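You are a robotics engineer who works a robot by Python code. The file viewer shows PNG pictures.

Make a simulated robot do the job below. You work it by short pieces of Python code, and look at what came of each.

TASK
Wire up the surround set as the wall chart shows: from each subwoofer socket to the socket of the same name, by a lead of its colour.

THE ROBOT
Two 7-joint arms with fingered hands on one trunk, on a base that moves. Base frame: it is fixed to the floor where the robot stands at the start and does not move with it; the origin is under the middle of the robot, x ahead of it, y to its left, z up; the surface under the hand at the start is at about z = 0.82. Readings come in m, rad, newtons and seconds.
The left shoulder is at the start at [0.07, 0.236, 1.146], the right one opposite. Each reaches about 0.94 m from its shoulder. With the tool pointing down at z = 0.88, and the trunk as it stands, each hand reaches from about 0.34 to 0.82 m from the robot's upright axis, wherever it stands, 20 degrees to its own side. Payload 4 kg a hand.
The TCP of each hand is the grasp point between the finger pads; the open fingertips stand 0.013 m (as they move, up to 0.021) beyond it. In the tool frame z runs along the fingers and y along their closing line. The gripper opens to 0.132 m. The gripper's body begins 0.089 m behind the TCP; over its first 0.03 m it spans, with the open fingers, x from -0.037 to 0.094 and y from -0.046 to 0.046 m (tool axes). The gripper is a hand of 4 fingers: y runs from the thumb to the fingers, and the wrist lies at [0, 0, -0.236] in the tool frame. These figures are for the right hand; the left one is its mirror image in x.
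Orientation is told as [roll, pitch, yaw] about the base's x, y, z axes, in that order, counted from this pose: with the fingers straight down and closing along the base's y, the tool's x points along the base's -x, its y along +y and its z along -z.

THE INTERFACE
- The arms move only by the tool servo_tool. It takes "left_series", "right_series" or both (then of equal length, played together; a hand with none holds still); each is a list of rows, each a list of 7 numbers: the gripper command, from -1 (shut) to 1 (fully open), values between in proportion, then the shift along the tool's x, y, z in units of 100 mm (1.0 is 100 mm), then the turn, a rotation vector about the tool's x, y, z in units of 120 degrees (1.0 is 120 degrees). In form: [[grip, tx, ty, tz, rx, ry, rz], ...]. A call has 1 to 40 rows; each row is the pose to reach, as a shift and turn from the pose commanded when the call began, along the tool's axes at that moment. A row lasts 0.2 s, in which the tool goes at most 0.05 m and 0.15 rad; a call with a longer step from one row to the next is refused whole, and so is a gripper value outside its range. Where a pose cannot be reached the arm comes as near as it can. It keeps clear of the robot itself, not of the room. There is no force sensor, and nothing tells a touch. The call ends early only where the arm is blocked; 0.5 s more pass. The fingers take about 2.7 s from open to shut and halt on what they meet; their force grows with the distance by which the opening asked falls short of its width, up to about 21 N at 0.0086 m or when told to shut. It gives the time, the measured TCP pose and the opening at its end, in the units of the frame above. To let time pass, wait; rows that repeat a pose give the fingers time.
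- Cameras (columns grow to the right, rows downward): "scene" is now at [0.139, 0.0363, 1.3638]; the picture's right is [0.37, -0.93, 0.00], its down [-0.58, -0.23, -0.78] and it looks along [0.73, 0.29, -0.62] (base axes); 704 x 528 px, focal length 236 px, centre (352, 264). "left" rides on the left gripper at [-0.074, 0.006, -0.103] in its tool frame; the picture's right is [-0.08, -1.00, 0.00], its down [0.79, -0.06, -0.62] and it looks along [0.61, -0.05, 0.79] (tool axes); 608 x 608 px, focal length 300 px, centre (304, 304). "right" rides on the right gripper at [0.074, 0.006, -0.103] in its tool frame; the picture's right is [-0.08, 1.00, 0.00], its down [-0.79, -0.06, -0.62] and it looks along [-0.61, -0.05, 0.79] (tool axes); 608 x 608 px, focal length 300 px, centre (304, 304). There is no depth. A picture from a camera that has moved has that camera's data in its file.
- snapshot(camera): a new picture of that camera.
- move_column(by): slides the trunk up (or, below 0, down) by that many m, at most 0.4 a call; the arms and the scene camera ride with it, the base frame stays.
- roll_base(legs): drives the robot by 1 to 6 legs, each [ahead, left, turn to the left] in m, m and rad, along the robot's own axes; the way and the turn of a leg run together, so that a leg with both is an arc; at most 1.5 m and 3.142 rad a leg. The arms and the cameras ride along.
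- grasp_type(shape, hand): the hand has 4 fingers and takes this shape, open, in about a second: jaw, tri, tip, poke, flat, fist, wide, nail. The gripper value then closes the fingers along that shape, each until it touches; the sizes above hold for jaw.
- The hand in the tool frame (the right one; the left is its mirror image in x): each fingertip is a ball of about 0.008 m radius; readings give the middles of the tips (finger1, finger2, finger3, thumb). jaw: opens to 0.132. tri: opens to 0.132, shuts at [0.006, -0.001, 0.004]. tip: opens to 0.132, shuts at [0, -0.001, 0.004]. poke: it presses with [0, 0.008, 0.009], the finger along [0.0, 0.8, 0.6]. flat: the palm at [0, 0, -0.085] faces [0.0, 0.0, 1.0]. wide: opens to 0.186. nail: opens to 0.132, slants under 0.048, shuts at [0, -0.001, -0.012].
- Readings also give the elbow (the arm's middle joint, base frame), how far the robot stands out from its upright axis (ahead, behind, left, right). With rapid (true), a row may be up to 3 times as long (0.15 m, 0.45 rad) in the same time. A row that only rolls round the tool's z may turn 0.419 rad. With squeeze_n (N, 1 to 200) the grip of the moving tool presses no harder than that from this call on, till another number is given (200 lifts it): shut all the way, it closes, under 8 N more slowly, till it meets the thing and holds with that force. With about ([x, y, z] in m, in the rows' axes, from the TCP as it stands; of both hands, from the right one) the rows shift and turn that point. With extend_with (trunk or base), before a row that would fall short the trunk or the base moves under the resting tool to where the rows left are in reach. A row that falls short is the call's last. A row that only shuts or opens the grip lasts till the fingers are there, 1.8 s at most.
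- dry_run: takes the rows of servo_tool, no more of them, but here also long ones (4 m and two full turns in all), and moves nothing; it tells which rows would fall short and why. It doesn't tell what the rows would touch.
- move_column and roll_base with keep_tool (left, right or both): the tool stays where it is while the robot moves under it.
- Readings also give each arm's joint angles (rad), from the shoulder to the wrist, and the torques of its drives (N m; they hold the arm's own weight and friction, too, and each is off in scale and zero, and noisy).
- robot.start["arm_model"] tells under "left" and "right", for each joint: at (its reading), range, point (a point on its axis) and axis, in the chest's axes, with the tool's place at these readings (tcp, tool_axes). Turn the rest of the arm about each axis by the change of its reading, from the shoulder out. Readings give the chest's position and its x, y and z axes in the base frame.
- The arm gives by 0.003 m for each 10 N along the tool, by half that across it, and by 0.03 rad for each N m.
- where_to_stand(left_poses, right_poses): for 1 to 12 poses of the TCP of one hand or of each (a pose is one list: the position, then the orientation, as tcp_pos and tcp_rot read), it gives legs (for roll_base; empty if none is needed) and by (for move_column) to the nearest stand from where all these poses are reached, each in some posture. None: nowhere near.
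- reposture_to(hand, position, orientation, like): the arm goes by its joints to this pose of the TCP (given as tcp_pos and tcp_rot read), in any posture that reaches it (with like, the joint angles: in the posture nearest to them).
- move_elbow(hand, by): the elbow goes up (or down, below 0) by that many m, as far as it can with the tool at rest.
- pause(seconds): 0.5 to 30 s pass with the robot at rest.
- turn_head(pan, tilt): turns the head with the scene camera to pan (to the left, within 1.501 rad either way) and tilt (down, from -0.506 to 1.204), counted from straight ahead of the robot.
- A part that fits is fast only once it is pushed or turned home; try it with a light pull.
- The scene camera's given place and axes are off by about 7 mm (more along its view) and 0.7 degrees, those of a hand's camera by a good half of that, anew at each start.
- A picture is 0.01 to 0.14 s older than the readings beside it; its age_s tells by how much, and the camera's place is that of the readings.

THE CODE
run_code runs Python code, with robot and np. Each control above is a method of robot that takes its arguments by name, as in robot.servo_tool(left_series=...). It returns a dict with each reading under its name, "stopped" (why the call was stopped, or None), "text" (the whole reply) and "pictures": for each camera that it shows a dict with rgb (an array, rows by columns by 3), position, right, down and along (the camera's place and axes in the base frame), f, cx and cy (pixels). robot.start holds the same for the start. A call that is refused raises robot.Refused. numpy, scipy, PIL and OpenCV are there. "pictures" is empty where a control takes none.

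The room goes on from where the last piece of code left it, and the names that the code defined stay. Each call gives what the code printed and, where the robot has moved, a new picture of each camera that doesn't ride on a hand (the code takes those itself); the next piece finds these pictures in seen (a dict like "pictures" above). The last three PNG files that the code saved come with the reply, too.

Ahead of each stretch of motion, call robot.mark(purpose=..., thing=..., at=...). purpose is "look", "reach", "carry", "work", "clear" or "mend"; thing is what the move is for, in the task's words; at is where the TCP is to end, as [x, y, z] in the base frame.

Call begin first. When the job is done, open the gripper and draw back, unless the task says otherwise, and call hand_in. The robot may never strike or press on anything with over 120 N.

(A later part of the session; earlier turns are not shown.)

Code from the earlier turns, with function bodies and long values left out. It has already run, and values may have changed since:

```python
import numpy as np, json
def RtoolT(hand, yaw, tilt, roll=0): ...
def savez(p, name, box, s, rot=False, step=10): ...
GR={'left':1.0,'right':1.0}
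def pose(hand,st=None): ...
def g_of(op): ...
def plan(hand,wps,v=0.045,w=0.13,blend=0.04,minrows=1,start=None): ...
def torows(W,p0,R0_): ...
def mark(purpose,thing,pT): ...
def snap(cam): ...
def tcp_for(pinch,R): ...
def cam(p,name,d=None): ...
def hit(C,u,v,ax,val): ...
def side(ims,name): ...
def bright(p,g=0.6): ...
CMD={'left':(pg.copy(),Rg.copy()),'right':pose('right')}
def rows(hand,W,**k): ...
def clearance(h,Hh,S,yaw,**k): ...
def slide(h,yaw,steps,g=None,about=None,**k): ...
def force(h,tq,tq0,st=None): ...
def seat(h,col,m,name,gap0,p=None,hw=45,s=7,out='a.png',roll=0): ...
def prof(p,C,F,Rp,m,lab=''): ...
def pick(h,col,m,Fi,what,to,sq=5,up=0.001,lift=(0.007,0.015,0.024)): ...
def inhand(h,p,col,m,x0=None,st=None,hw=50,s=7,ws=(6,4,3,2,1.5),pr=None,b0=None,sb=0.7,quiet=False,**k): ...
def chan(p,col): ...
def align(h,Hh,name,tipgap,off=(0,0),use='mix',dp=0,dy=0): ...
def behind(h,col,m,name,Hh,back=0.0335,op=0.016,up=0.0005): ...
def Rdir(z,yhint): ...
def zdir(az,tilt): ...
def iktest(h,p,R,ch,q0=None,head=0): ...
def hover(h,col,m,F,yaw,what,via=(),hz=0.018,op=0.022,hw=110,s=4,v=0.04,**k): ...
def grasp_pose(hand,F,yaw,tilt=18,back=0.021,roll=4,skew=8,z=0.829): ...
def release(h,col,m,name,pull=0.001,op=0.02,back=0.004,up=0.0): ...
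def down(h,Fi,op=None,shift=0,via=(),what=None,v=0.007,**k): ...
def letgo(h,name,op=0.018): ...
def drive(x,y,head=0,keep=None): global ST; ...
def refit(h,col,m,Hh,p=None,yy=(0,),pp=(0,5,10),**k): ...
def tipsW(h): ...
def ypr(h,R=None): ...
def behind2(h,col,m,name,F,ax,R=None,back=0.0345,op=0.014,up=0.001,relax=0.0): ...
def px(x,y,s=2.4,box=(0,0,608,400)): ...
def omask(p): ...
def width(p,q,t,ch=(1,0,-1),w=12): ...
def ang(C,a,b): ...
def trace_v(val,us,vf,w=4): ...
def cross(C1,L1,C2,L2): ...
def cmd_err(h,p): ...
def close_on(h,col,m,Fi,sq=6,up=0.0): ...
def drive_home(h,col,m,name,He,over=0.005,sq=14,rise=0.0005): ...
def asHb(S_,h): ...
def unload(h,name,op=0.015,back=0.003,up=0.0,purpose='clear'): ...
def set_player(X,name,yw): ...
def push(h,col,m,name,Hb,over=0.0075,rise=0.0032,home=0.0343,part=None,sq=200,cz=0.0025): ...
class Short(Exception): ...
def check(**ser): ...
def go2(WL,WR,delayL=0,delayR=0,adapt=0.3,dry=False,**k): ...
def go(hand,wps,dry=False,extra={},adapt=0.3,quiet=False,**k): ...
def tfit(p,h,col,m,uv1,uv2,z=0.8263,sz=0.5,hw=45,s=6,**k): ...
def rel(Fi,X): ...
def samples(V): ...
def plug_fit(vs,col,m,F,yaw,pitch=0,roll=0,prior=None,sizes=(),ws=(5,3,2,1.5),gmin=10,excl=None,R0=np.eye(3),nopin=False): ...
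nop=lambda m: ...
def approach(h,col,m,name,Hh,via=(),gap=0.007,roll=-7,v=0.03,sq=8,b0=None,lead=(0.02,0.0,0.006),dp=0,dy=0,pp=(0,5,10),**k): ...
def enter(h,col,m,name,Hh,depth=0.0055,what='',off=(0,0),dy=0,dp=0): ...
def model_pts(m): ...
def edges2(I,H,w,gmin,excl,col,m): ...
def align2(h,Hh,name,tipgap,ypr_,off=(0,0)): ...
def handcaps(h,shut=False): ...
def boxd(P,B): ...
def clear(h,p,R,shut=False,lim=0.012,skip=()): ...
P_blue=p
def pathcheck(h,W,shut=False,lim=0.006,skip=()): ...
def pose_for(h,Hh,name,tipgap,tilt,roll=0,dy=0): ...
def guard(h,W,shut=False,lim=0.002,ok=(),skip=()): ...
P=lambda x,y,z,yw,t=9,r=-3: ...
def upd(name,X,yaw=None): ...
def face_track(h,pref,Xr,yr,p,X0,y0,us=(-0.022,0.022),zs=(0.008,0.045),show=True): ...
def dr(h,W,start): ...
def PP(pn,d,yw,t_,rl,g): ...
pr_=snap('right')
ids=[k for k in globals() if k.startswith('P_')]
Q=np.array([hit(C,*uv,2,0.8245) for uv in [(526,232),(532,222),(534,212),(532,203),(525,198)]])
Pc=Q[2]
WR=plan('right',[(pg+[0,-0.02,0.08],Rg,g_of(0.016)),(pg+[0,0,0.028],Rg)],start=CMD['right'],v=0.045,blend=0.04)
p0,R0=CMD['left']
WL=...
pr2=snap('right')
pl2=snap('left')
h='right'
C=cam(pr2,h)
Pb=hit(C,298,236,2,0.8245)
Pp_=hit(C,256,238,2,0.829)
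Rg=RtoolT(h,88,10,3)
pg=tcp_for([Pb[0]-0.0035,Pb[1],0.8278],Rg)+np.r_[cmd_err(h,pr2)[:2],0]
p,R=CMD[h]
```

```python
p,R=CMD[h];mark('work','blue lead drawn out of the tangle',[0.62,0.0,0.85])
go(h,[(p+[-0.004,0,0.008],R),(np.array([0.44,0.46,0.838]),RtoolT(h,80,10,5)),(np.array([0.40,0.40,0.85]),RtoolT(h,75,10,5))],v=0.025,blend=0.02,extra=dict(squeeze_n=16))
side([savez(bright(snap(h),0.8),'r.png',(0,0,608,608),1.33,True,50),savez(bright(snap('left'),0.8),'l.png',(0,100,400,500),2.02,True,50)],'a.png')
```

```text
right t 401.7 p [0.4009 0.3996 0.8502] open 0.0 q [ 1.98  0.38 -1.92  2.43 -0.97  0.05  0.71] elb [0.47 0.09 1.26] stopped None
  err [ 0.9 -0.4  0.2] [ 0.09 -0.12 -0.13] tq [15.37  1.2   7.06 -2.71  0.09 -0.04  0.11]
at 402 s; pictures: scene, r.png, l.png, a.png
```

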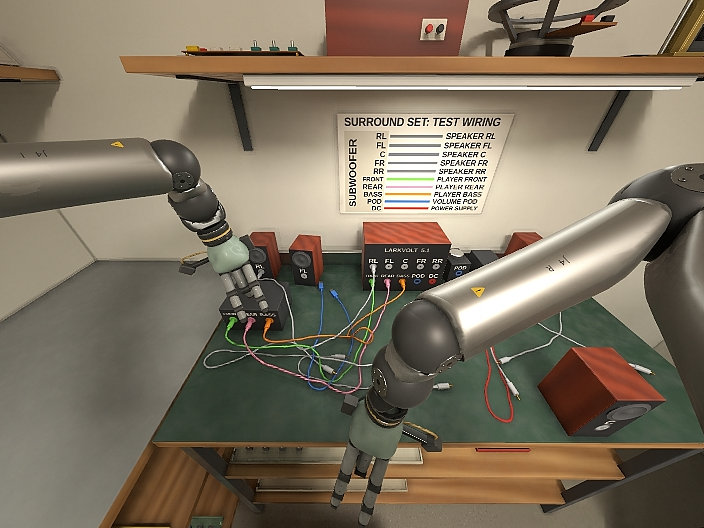

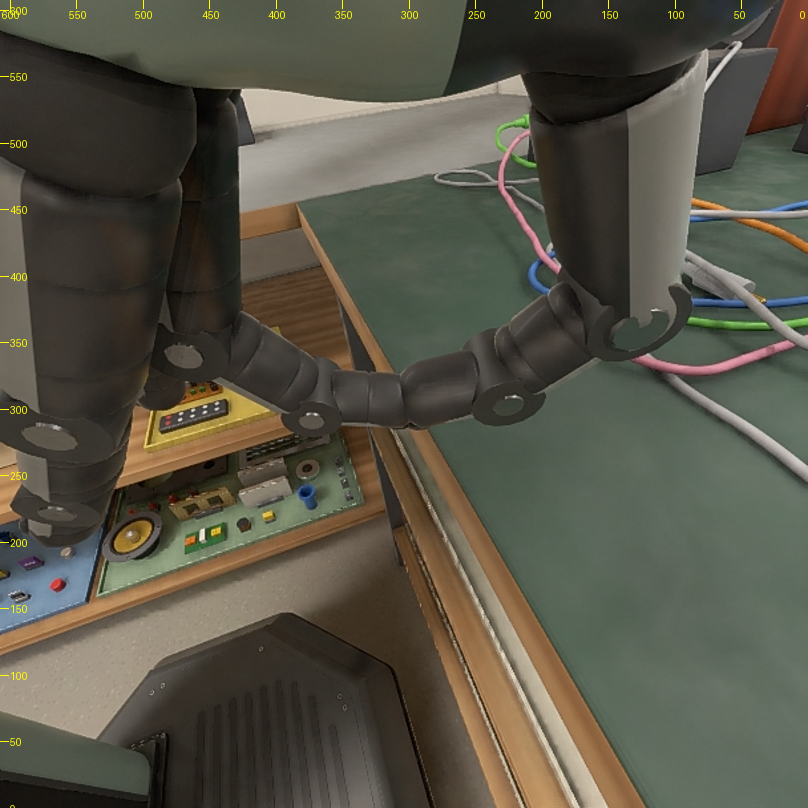

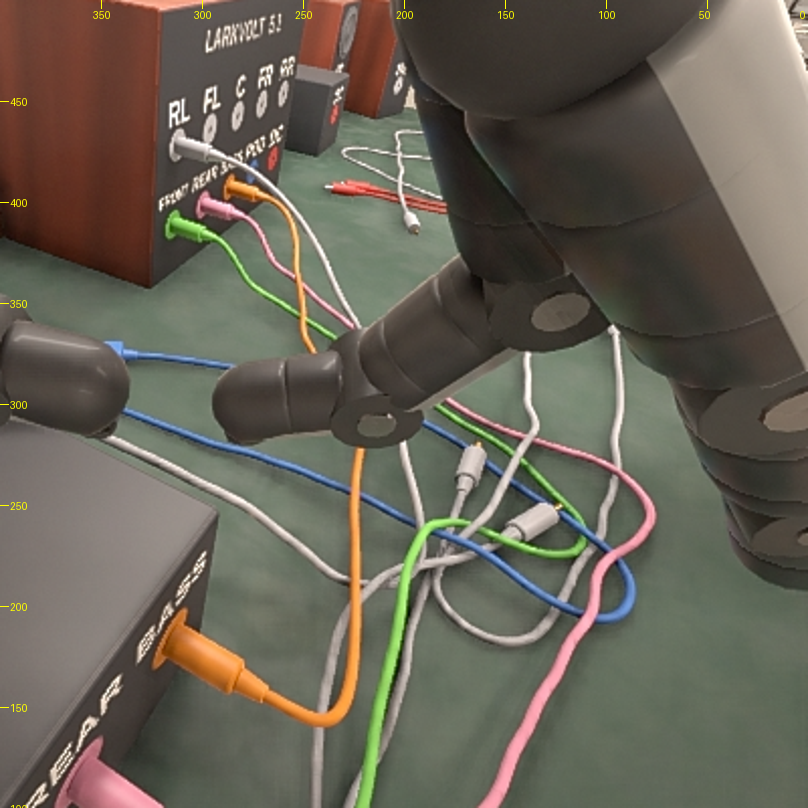

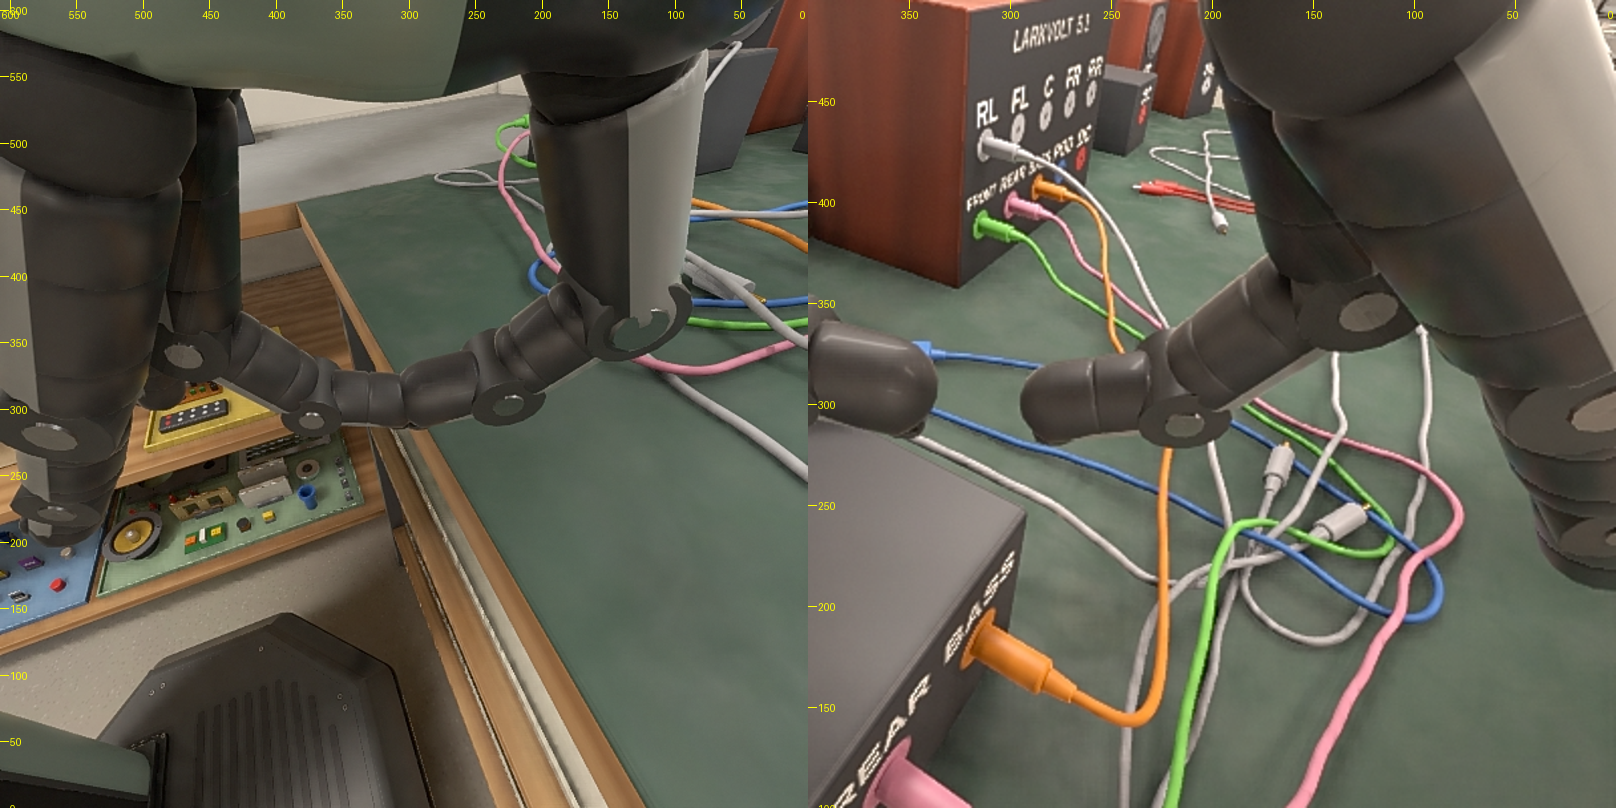

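```python
PINT=np.array([0,-0.001,0.0045]);Rg=RtoolT(h,88,6,2);pg=np.array([0.5175,0.4995,0.828])-Rg@PINT
mark('mend','blue lead, to draw it out of the tangle',pg)
ST=robot.grasp_type(shape='tip',hand='right');GR[h]=1.0;print(ST['right_fingertips'],ST['right_opening'])
p,R=CMD[h]
go(h,[(p+[0.02,0.02,0.035],R,g_of(0.09)),(pg+[-0.005,-0.005,0.05],Rg,g_of(0.014)),(pg+[0,0,0.02],Rg)],v=0.035,blend=0.02);print(ST['right_fingertips'],tipsW(h).round(4))
pr2=snap(h);savez(bright(pr2,0.8),'r.png',(154,130,454,430),3,True,20)
```

```text
[[0.023, 0.0971, -0.007], [-0.0003, 0.0681, 0.0074], [-0.023, 0.1018, -0.0117], [0.0001, -0.0701, 0.0048]] 0.1299
right t 406.6 p [0.5166 0.5002 0.8516] open 0.0156 q [ 1.99  0.03 -1.97  1.83 -0.98  0.31  0.29] elb [0.49 0.2  1.28] stopped None
  err [-0.   1.2 -0.9] [-0.21 -0.05 -0.15] tq [18.23  4.63  7.93 -4.15  0.07 -0.13  0.09]
[[0.0234, 0.1, -0.0099], [-0.0002, 0.0131, 0.004], [-0.0228, 0.0992, -0.0091], [0.0003, -0.0159, 0.0035]] [[0.4161 0.4797 0.8625]
 [0.5034 0.5013 0.8481]
 [0.4188 0.5257 0.8663]
 [0.5324 0.4997 0.8476]]
at 407 s; pictures: scene, r.png
```

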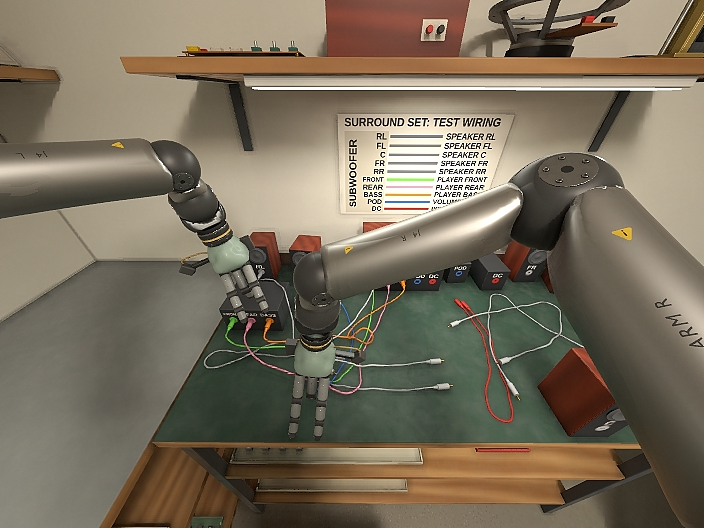

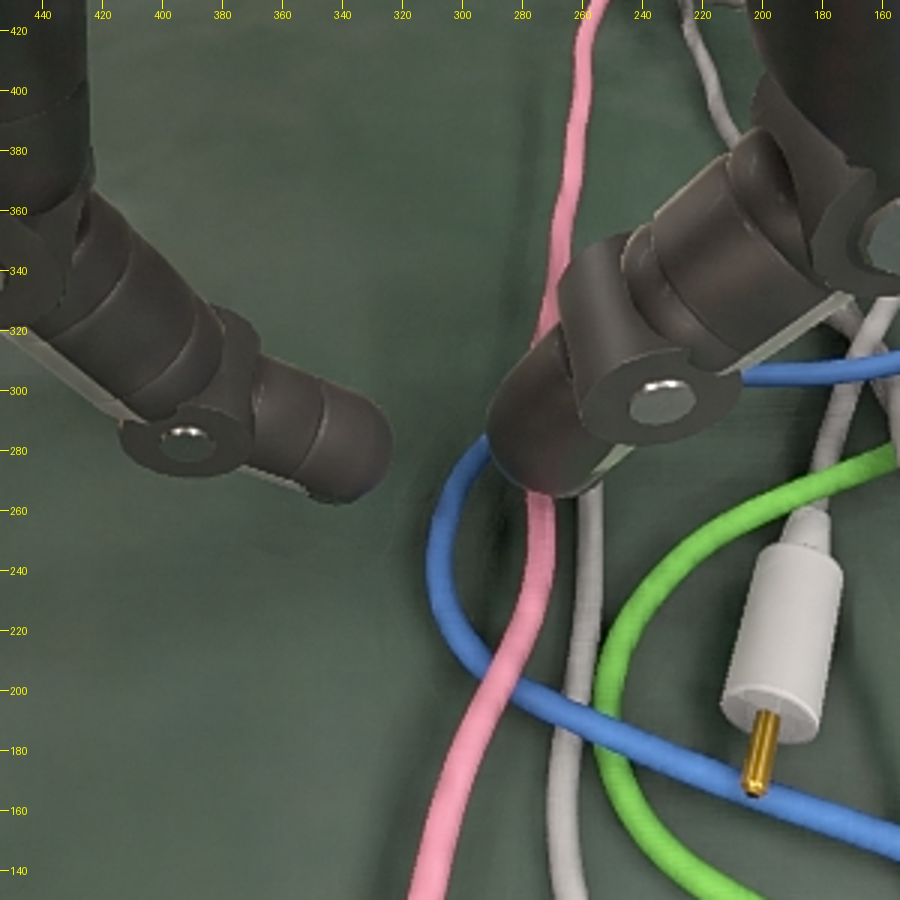

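```python
C=cam(pr2,h);Pb=hit(C,308,243,2,0.8235);Pp_=hit(C,274,245,2,0.829);print(Pb,Pp_);e=np.r_[cmd_err(h,pr2)[:2],0]
T0=tipsW(h);offT=T0[3]-pose(h)[0]
th=lambda dx,z:np.array([Pb[0]+dx,Pb[1],z])-offT+e
W=[(th(0.003,0.841),Rg,GR[h]),(th(0.003,0.835),Rg,GR[h]),(th(0.006,0.8325),Rg,GR[h]),(th(0.0095,0.830),Rg,GR[h]),(th(0.0105,0.8265),Rg,GR[h])]
rows(h,W);print(tipsW(h).round(4));im1=savez(bright(snap(h),0.8),'r.png',(204,190,404,370),3.5,True,20)
rows(h,[(th(0.0105,0.8265),Rg,-1)],squeeze_n=15);print(tipsW(h).round(4));im2=savez(bright(snap(h),0.8),'r.png',(204,190,404,370),3.5,True,20)
side([im1,im2],'a.png')
```

```text
[0.5149 0.4961 0.8235] [0.53   0.4915 0.829 ]
t 408.1 err [-1.   0.4  3.3] [-0.22 -0.34 -0.12] open 0.0145 [-0.0002  0.0152  0.0042 -0.0002 -0.0136  0.0023] tq [15.86  2.57  5.2  -4.08 -0.17 -0.45  0.04]
[[0.4083 0.4754 0.8442]
 [0.4936 0.4971 0.8301]
 [0.4109 0.5214 0.848 ]
 [0.5224 0.4959 0.8311]]
t 408.9 err [ 3.  -1.4  4.9] [-0.11 -0.46 -0.02] open 0.001 [ 0.0003  0.0066  0.0038  0.     -0.0104  0.0029] tq [13.03  0.41  4.88 -0.98  0.5   1.13  0.08]
[[0.409  0.4734 0.8476]
 [0.5061 0.4945 0.8318]
 [0.4148 0.5194 0.8495]
 [0.5231 0.4941 0.8322]]
at 409 s; pictures: scene, r.png, a.png
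```

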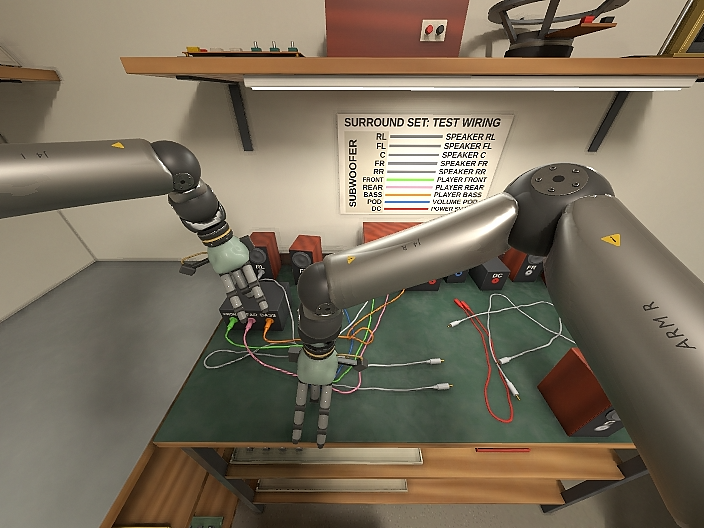

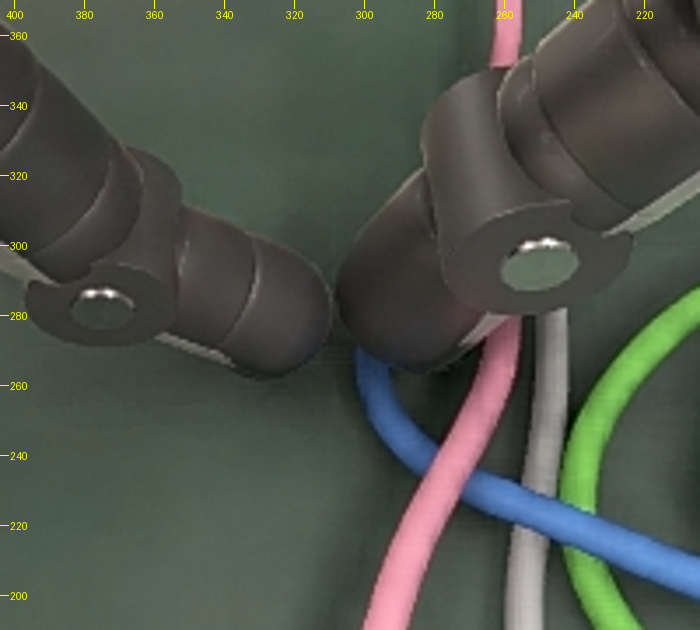

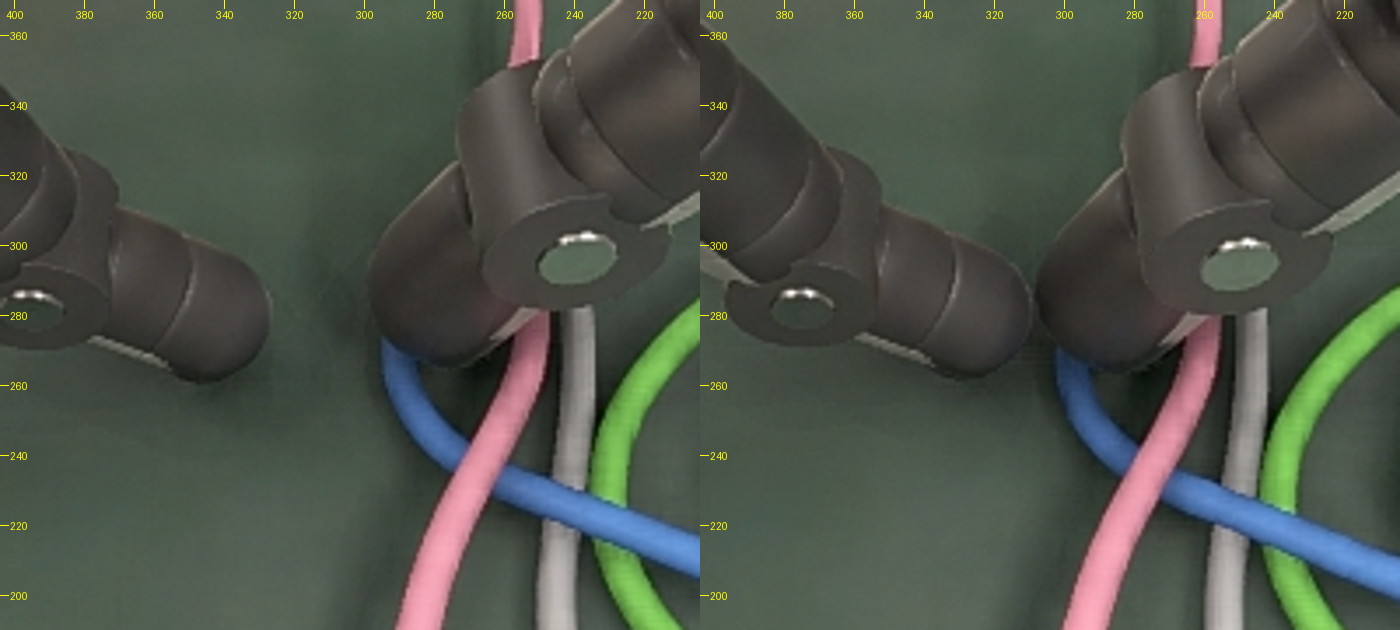

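```python
g=g_of(0.008)
W=[(th(0.0105,0.830),Rg,g),(th(0.006,0.8295),Rg,g),(th(-0.002,0.8285),Rg,g),(th(-0.012,0.828),Rg,g),(th(-0.02,0.828),Rg,g)]
rows(h,W);print(tipsW(h).round(4));im1=savez(bright(snap(h),0.8),'r.png',(154,160,404,370),3.5,True,20)
```

```text
t 410.4 err [ 3.1 -0.5  4.8] [ 0.16 -0.92 -0.01] open 0.01 [-0.0003  0.0115  0.0054 -0.0006 -0.0169  0.0042] tq [11.93  1.58  4.97 -0.57  0.15  1.25  0.16]
[[0.3786 0.4742 0.8481]
 [0.4709 0.4963 0.8317]
 [0.3875 0.5201 0.8469]
 [0.4993 0.4955 0.8324]]
at 410 s; pictures: scene, r.png
```

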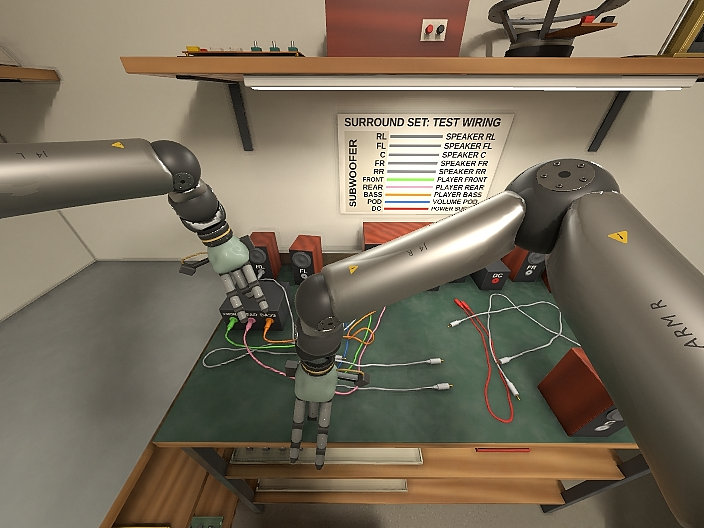

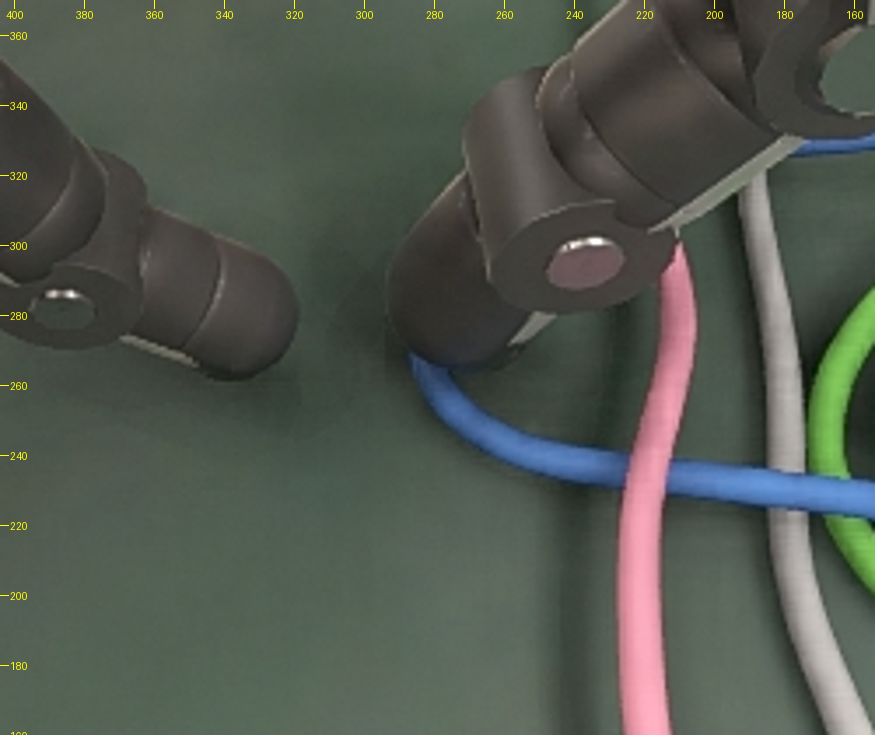

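```python
g=g_of(0.013);p,R=CMD[h]
W=[(p+[0.002,0,0.006],R,g),(p+[0.006,0,0.013],R,g),(p+[0.013,0,0.013],R,g)]
rows(h,W);print(tipsW(h).round(4));pr2=snap(h);savez(bright(pr2,0.8),'r.png',(154,160,404,370),3.5,True,20)
```

```text
t 412.0 err [-0.7 -1.  -2. ] [-0.1  -0.    0.03] open 0.0129 [-0.0004  0.014   0.0048  0.0003 -0.016   0.0029] tq [17.69  4.54  7.72 -3.75  0.03 -0.13  0.09]
[[0.388  0.4737 0.856 ]
 [0.4775 0.4959 0.8388]
 [0.3968 0.5196 0.8545]
 [0.5075 0.4939 0.8395]]
at 412 s; pictures: scene, r.png
```

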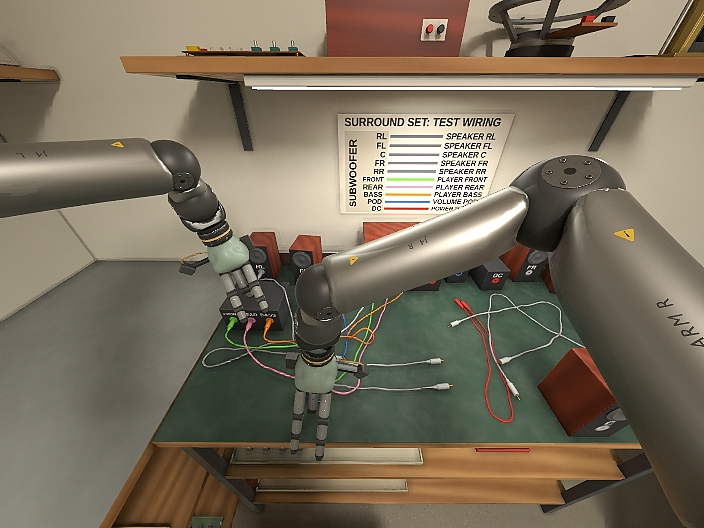

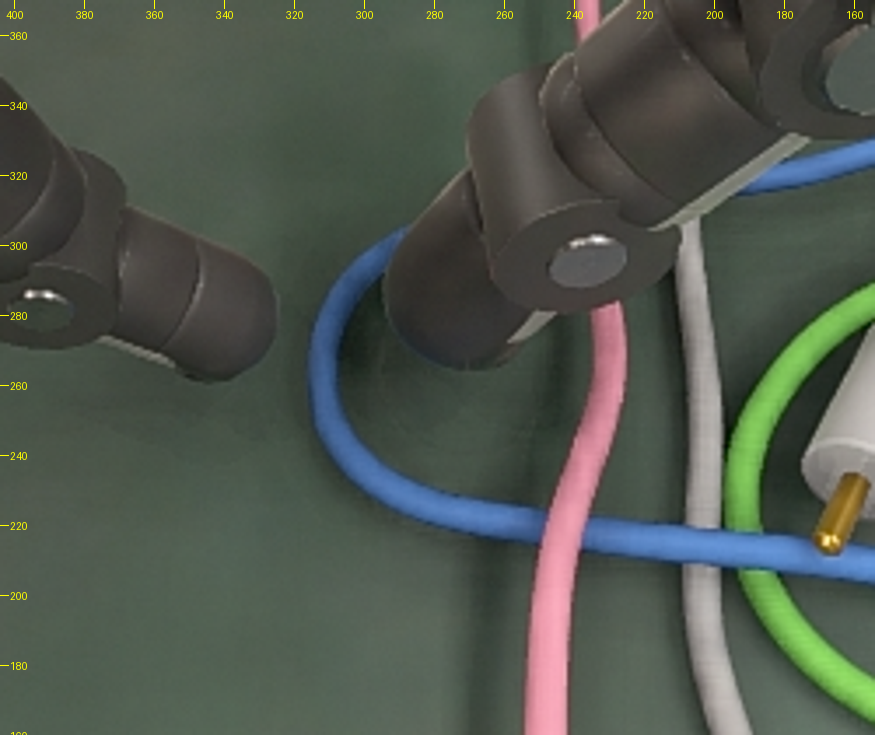

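```python
C=cam(pr2,h);Pb=hit(C,312,265,2,0.823);print(Pb);p,R=CMD[h];mid=tipsW(h)[[1,3]].mean(0)
d=np.array([Pb[0]-mid[0],Pb[1]-mid[1],0.8285-mid[2]-0.002]);print(d)
rows(h,[(p+d*[1,1,0.4],R,GR[h]),(p+d*[1,1,0.8],R,GR[h]),(p+d,R,GR[h])]);print(tipsW(h).round(4))
q=p+d;rows(h,[(q,R,-1)],squeeze_n=15);print(tipsW(h).round(4));im1=savez(bright(snap(h),0.8),'r.png',(204,190,404,370),3.5,True,20)
rows(h,[(q+[0,0,0.004],R,-1),(q+[-0.003,0,0.009],R,-1),(q+[-0.012,-0.002,0.014],R,-1)]);im2=savez(bright(snap(h),0.8),'r.png',(204,190,404,370),3.5,True,20)
side([im1,im2],'a.png')
```

```text
[0.4899 0.4983 0.823 ]
[-0.0026  0.0034 -0.0126]
t 413.0 err [1.5 0.4 1.7] [-0.05 -0.35 -0.12] open 0.013 [-0.0004  0.014   0.0048  0.0004 -0.0149  0.0032] tq [15.7   2.61  5.96 -2.7  -0.1   0.15  0.09]
[[0.3874 0.4788 0.8465]
 [0.4771 0.5008 0.8298]
 [0.3964 0.5247 0.8451]
 [0.506  0.4988 0.8304]]
t 414.3 err [1.6 0.7 4.3] [-0.05 -0.4  -0.13] open 0.0 [-0.0005  0.0059  0.0068  0.     -0.0079  0.005 ] tq [13.34  1.95  4.77 -2.1   0.24  0.67  0.06]
[[0.3876 0.4791 0.849 ]
 [0.4854 0.5011 0.8302]
 [0.3919 0.5245 0.8516]
 [0.4992 0.4999 0.8315]]
t 415.5 err [-0.9 -1.4 -1. ] [-0.16 -0.17  0.12] open 0.0 [-0.0005  0.0059  0.0068  0.0006 -0.0071  0.0049] tq [16.86  4.01  7.73 -4.03 -0.06  0.03  0.03]
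at 416 s; pictures: scene, r.png, a.png
```

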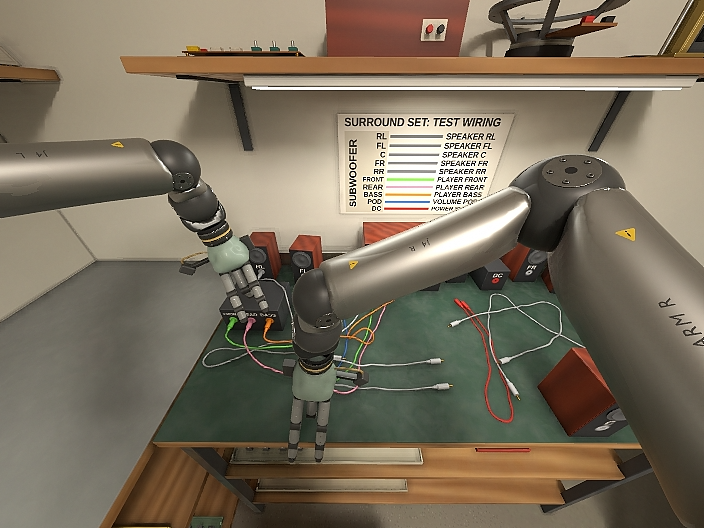

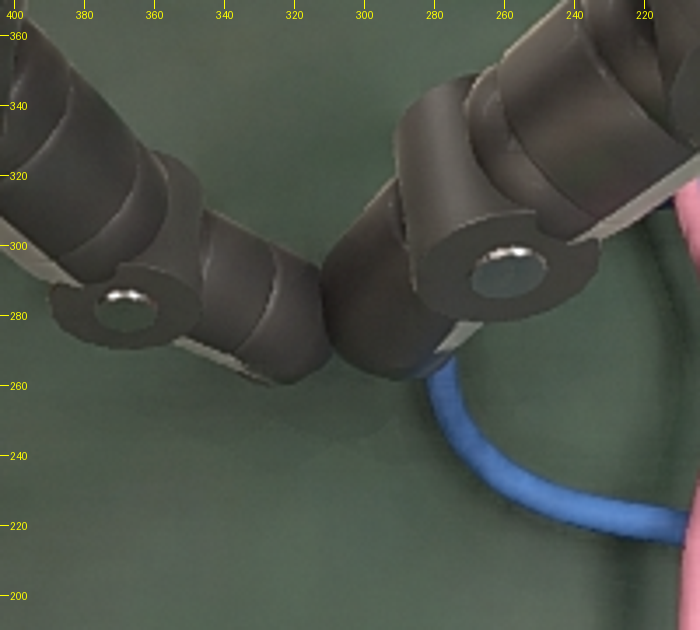

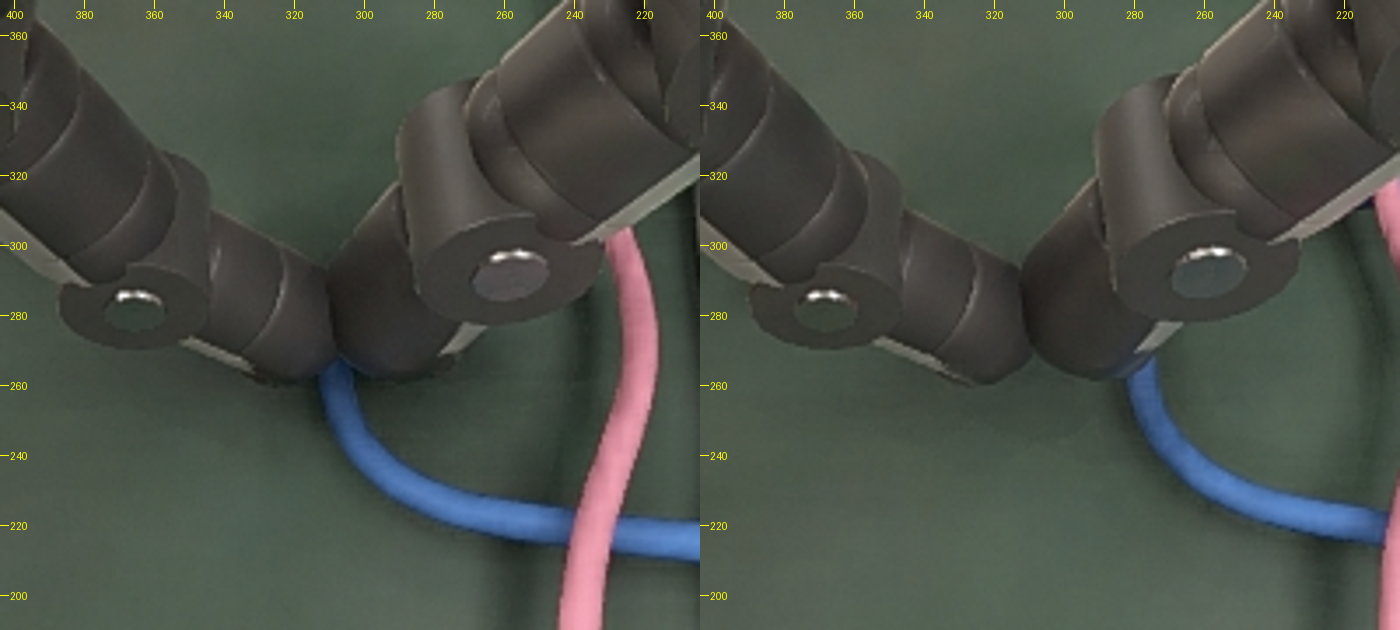

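```python
g=g_of(0.014);p,R=CMD[h];offT=R@np.array([0.0003,-0.0157,0.003])
th=lambda x,y,z:np.array([x,y,z])-offT
W=[(p+[0.004,0,0.002],R,g),(th(0.5045,0.499,0.840),R,g),(th(0.5045,0.499,0.833),R,g),(th(0.5045,0.499,0.8292),R,g)]
W+=plan(h,[(th(0.415,0.475,0.8292),R,g)],start=W[-1][:2],v=0.018)+[(th(0.406,0.473,0.828),R,g),(th(0.399,0.472,0.825),R,g),(th(0.394,0.471,0.8225),R,g)]
W=[(w[0],w[1],g) for w in W];check(right_series=torows(W,*CMD[h]));rows(h,W);print(tipsW(h).round(4));pr2=snap(h);savez(bright(pr2,0.8),'r.png',(104,130,404,400),3,True,20)
```

```text
t 420.9 err [ 0.7 -0.6 -1.6] [-0.16 -0.17  0.01] open 0.0133 [ 0.0003  0.0154  0.0053 -0.0003 -0.0157  0.0032] tq [14.49  4.31  6.68 -2.85  0.11  0.11  0.01]
[[0.2756 0.4497 0.8376]
 [0.3636 0.4718 0.8197]
 [0.2783 0.4966 0.8421]
 [0.3948 0.471  0.8208]]
at 421 s; pictures: scene, r.png
```

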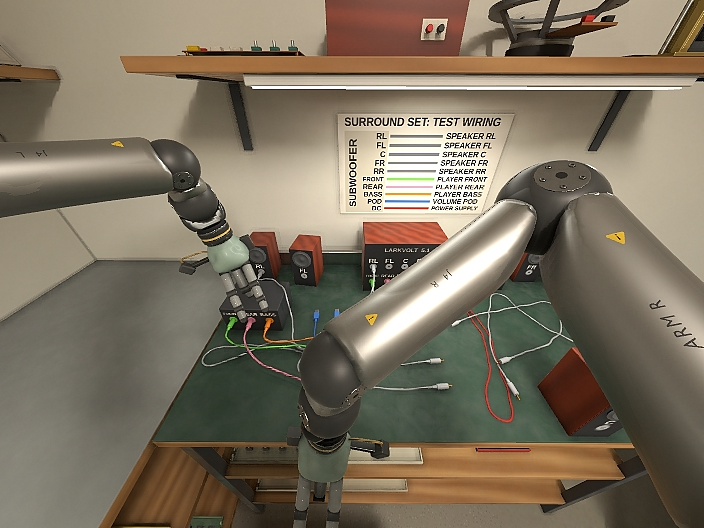

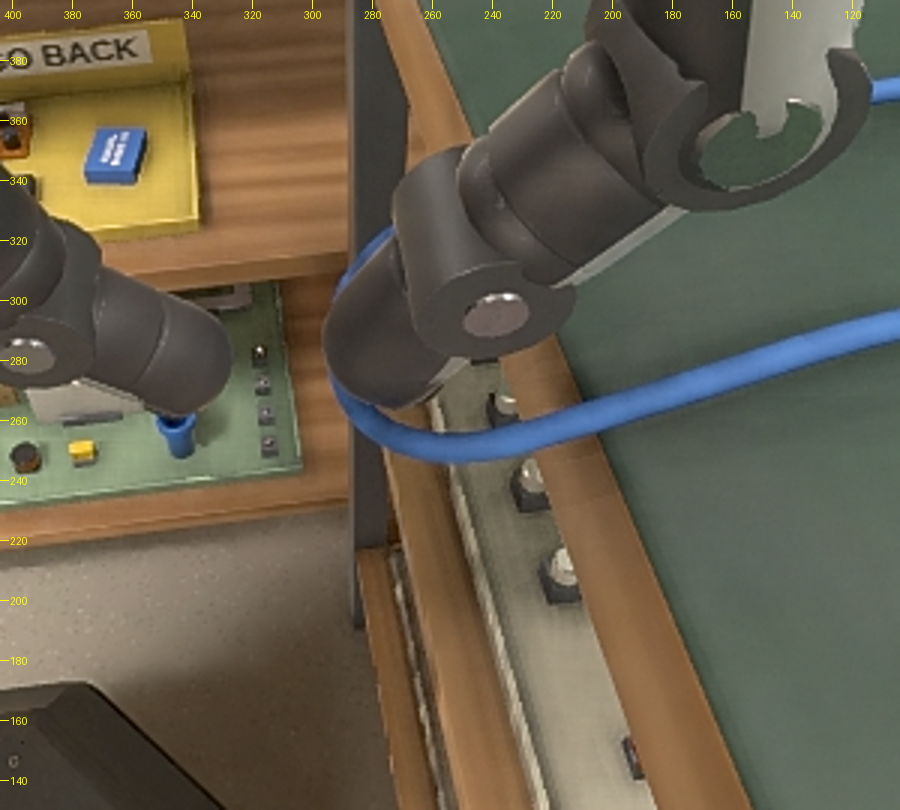

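```python
p,R=CMD[h];rows(h,[(p+[0.003,0,0.003],R,g),(p+[0.0055,0,0.005],R,g)]);print(tipsW(h).round(4));pr2=snap(h);pl2=snap('left')
side([savez(bright(pr2,0.8),'r.png',(154,180,404,400),3,True,20),savez(bright(pl2,0.8),'l.png',(0,100,300,400),2.4,True,20)],'a.png')
```

```text
t 421.7 err [ 0.9 -2.  -0.5] [-0.15 -0.06  0.14] open 0.0164 [ 0.0003  0.0154  0.0053 -0.0003 -0.0168  0.0025] tq [15.34  3.98  6.9  -3.05 -0.01 -0.02  0.05]
[[0.2814 0.4481 0.8439]
 [0.3693 0.4703 0.8258]
 [0.284  0.4949 0.8484]
 [0.4016 0.4695 0.8276]]
at 422 s; pictures: scene, r.png, l.png, a.png
```

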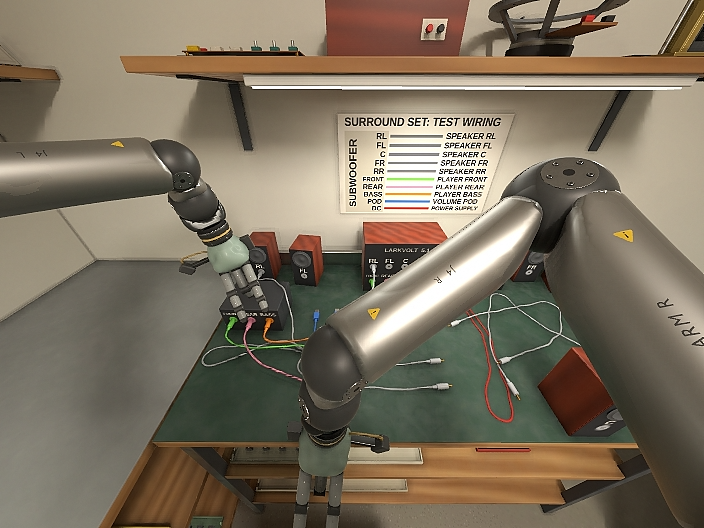

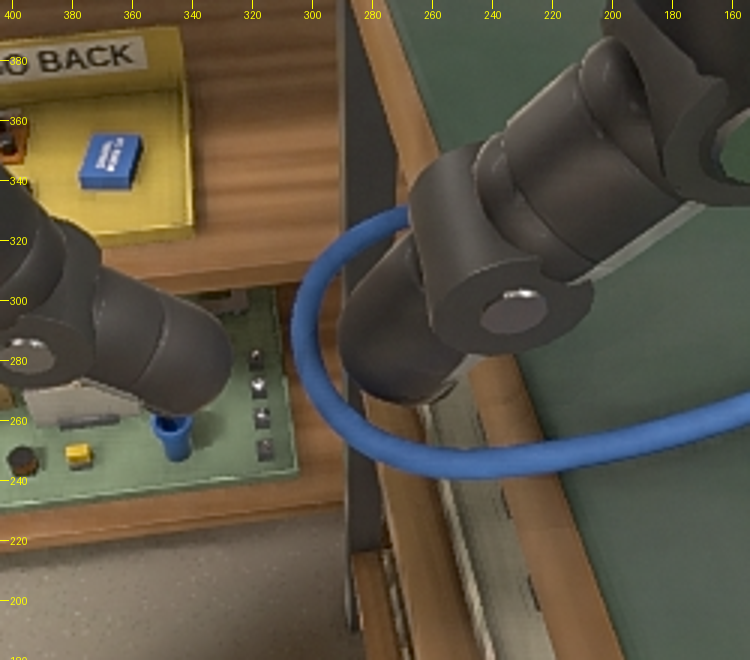

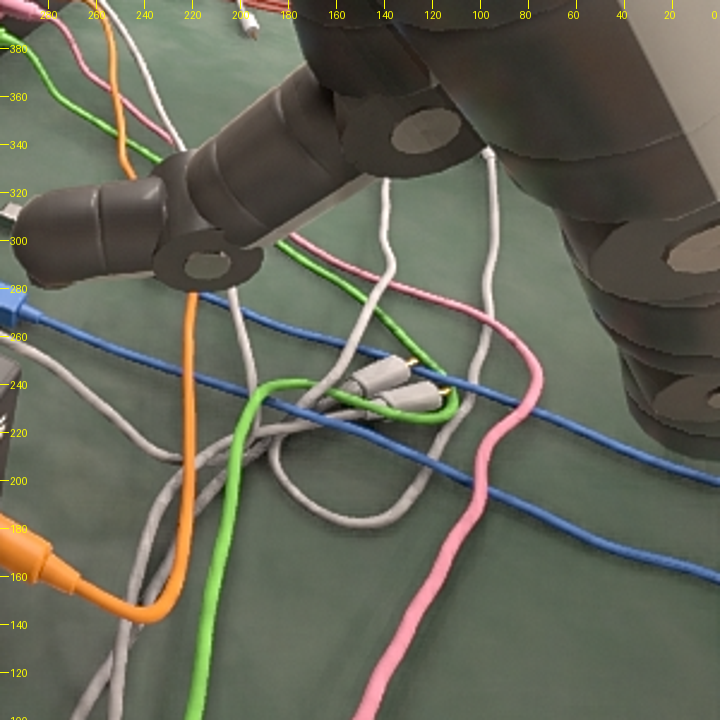

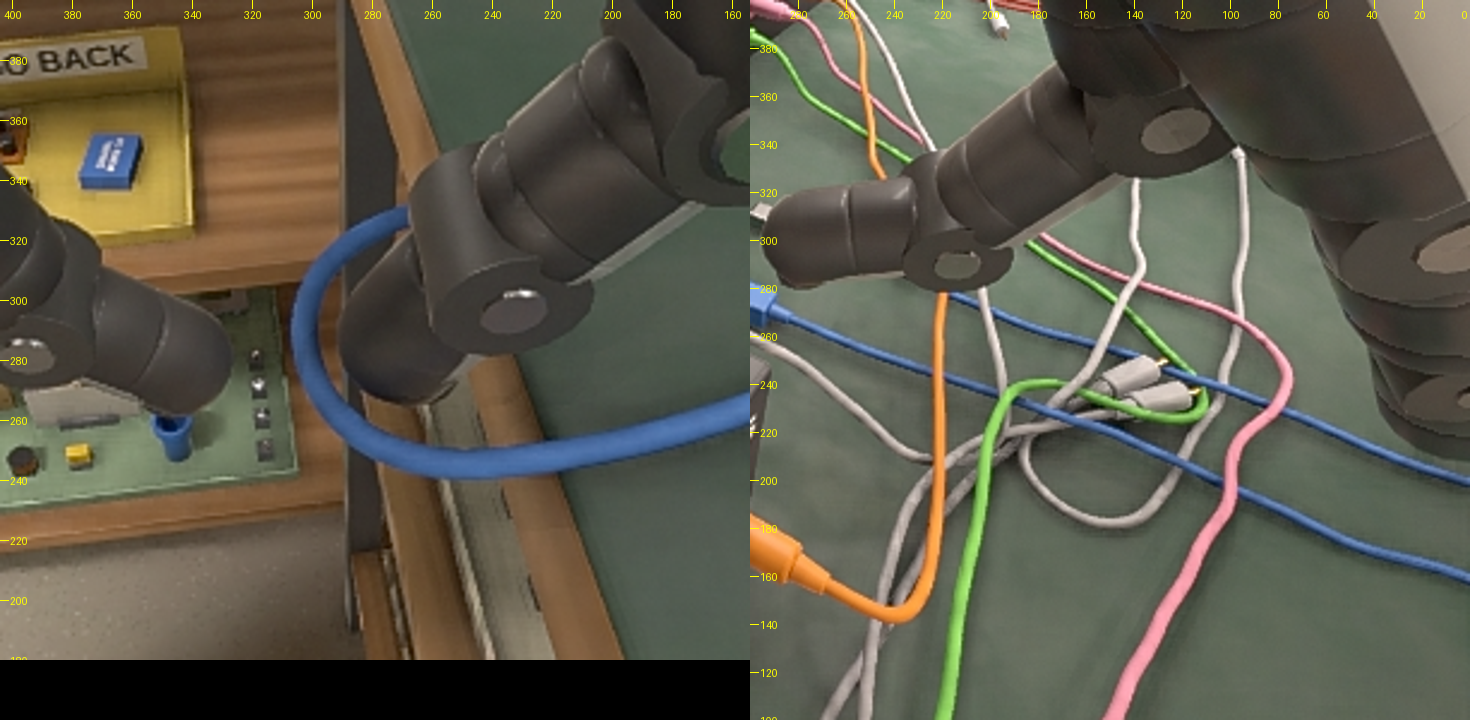

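```python
C=cam(pr2,h);Pb=hit(C,302.5,290,2,0.821);print(Pb);p,R=CMD[h];mid=tipsW(h)[[1,3]].mean(0)
d=np.array([-0.002,Pb[1]-mid[1],0.8195-mid[2]]);print(d);q=p+d
rows(h,[(p+d*0.5,R,g),(q,R,g),(q,R,-1)],squeeze_n=12);print(tipsW(h).round(4));im1=savez(bright(snap(h),0.8),'r.png',(204,190,404,370),3.5,True,20)
mark('work','blue lead drawn out of the tangle',[0.62,0.0,0.85])
rows(h,[(q+[-0.003,-0.002,0.005],R,-1),(q+[-0.008,-0.012,0.014],R,-1),(q+[-0.012,-0.03,0.024],R,-1),(q+[-0.014,-0.05,0.03],R,-1)]);im2=savez(bright(snap(h),0.8),'r.png',(204,190,404,370),3.5,True,20)
side([im1,im2],'a.png')
```

```text
[0.3876 0.4778 0.821 ]
[-0.002   0.0079 -0.0072]
t 423.7 err [ 0.2 -1.9  0.2] [-0.15 -0.06  0.14] open 0.0 [-0.0001  0.0067  0.0075  0.     -0.0118  0.0049] tq [14.7   3.84  6.95 -2.58  0.06 -0.01  0.04]
[[0.2787 0.456  0.8374]
 [0.3752 0.4786 0.8169]
 [0.2813 0.5029 0.8419]
 [0.3938 0.4776 0.8188]]
t 425.1 err [-1.2 -0.9  0.3] [ 0.07 -0.07  0.08] open 0.0 [-0.0002  0.0057  0.0058  0.0005 -0.0108  0.0047] tq [14.55  3.74  6.04 -3.27 -0.05  0.    0.01]
at 425 s; pictures: scene, r.png, a.png
```

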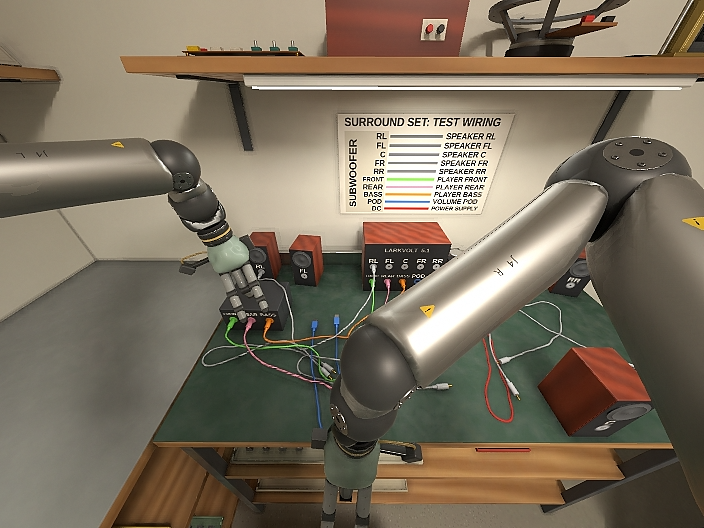

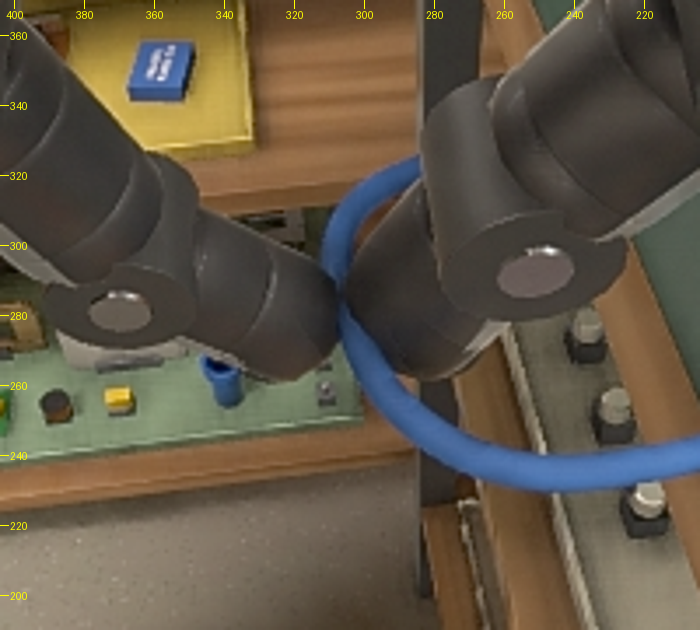

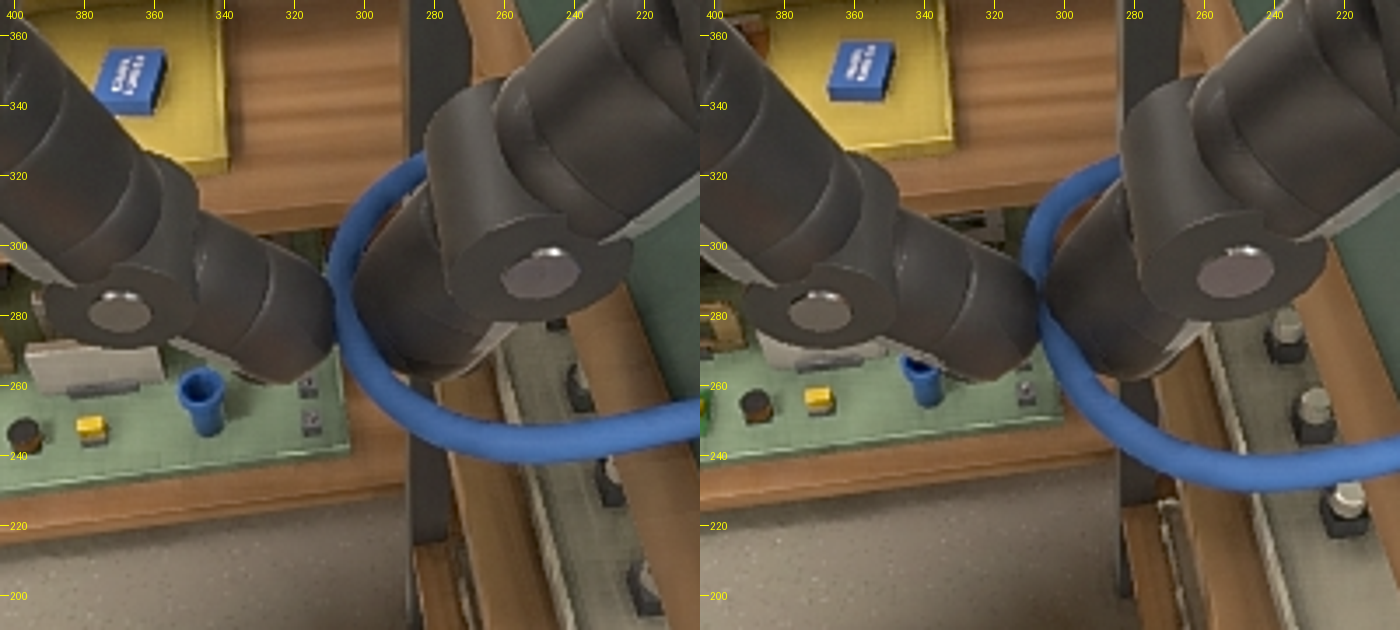

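```python
wps=[(np.array([0.375,0.36,0.86]),RtoolT(h,92,6,2)),(np.array([0.40,0.26,0.865]),RtoolT(h,100,6,2))]
go(h,wps,v=0.025,blend=0.04)
pl2=snap('left');savez(bright(pl2,0.8),'l.png',(0,100,300,400),3.4,True,20)
```

```text
Traceback (most recent call last):
  File "code218", line 2, in <module>
    go(h,wps,v=0.025,blend=0.04)
    ~~^^^^^^^^^^^^^^^^^^^^^^^^^^
  File "code144", line 22, in go
    ser={hand+'_series':torows(W[:40],*CMD[hand])};check(**ser)
                                                   ~~~~~^^^^^^^
  File "code144", line 5, in check
    if 'every row' not in t: raise Short(t.split('\n')[0][:400])
                             ^^^^^^^^^^^^^^^^^^^^^^^^^^^^^^^^^^^
Short: right hand would fall short: row 4, 5, 6, 7, 8, 9 (row 4: joint 4, 5 at its end (1 is at the shoulder); short by 0.01 m and 0.017 rad; the last pose is in reach with the trunk moved by 0.05 m; with extend_with the robot looks for a place from which the rows are in reach)
at 425 s; pictures: scene
```

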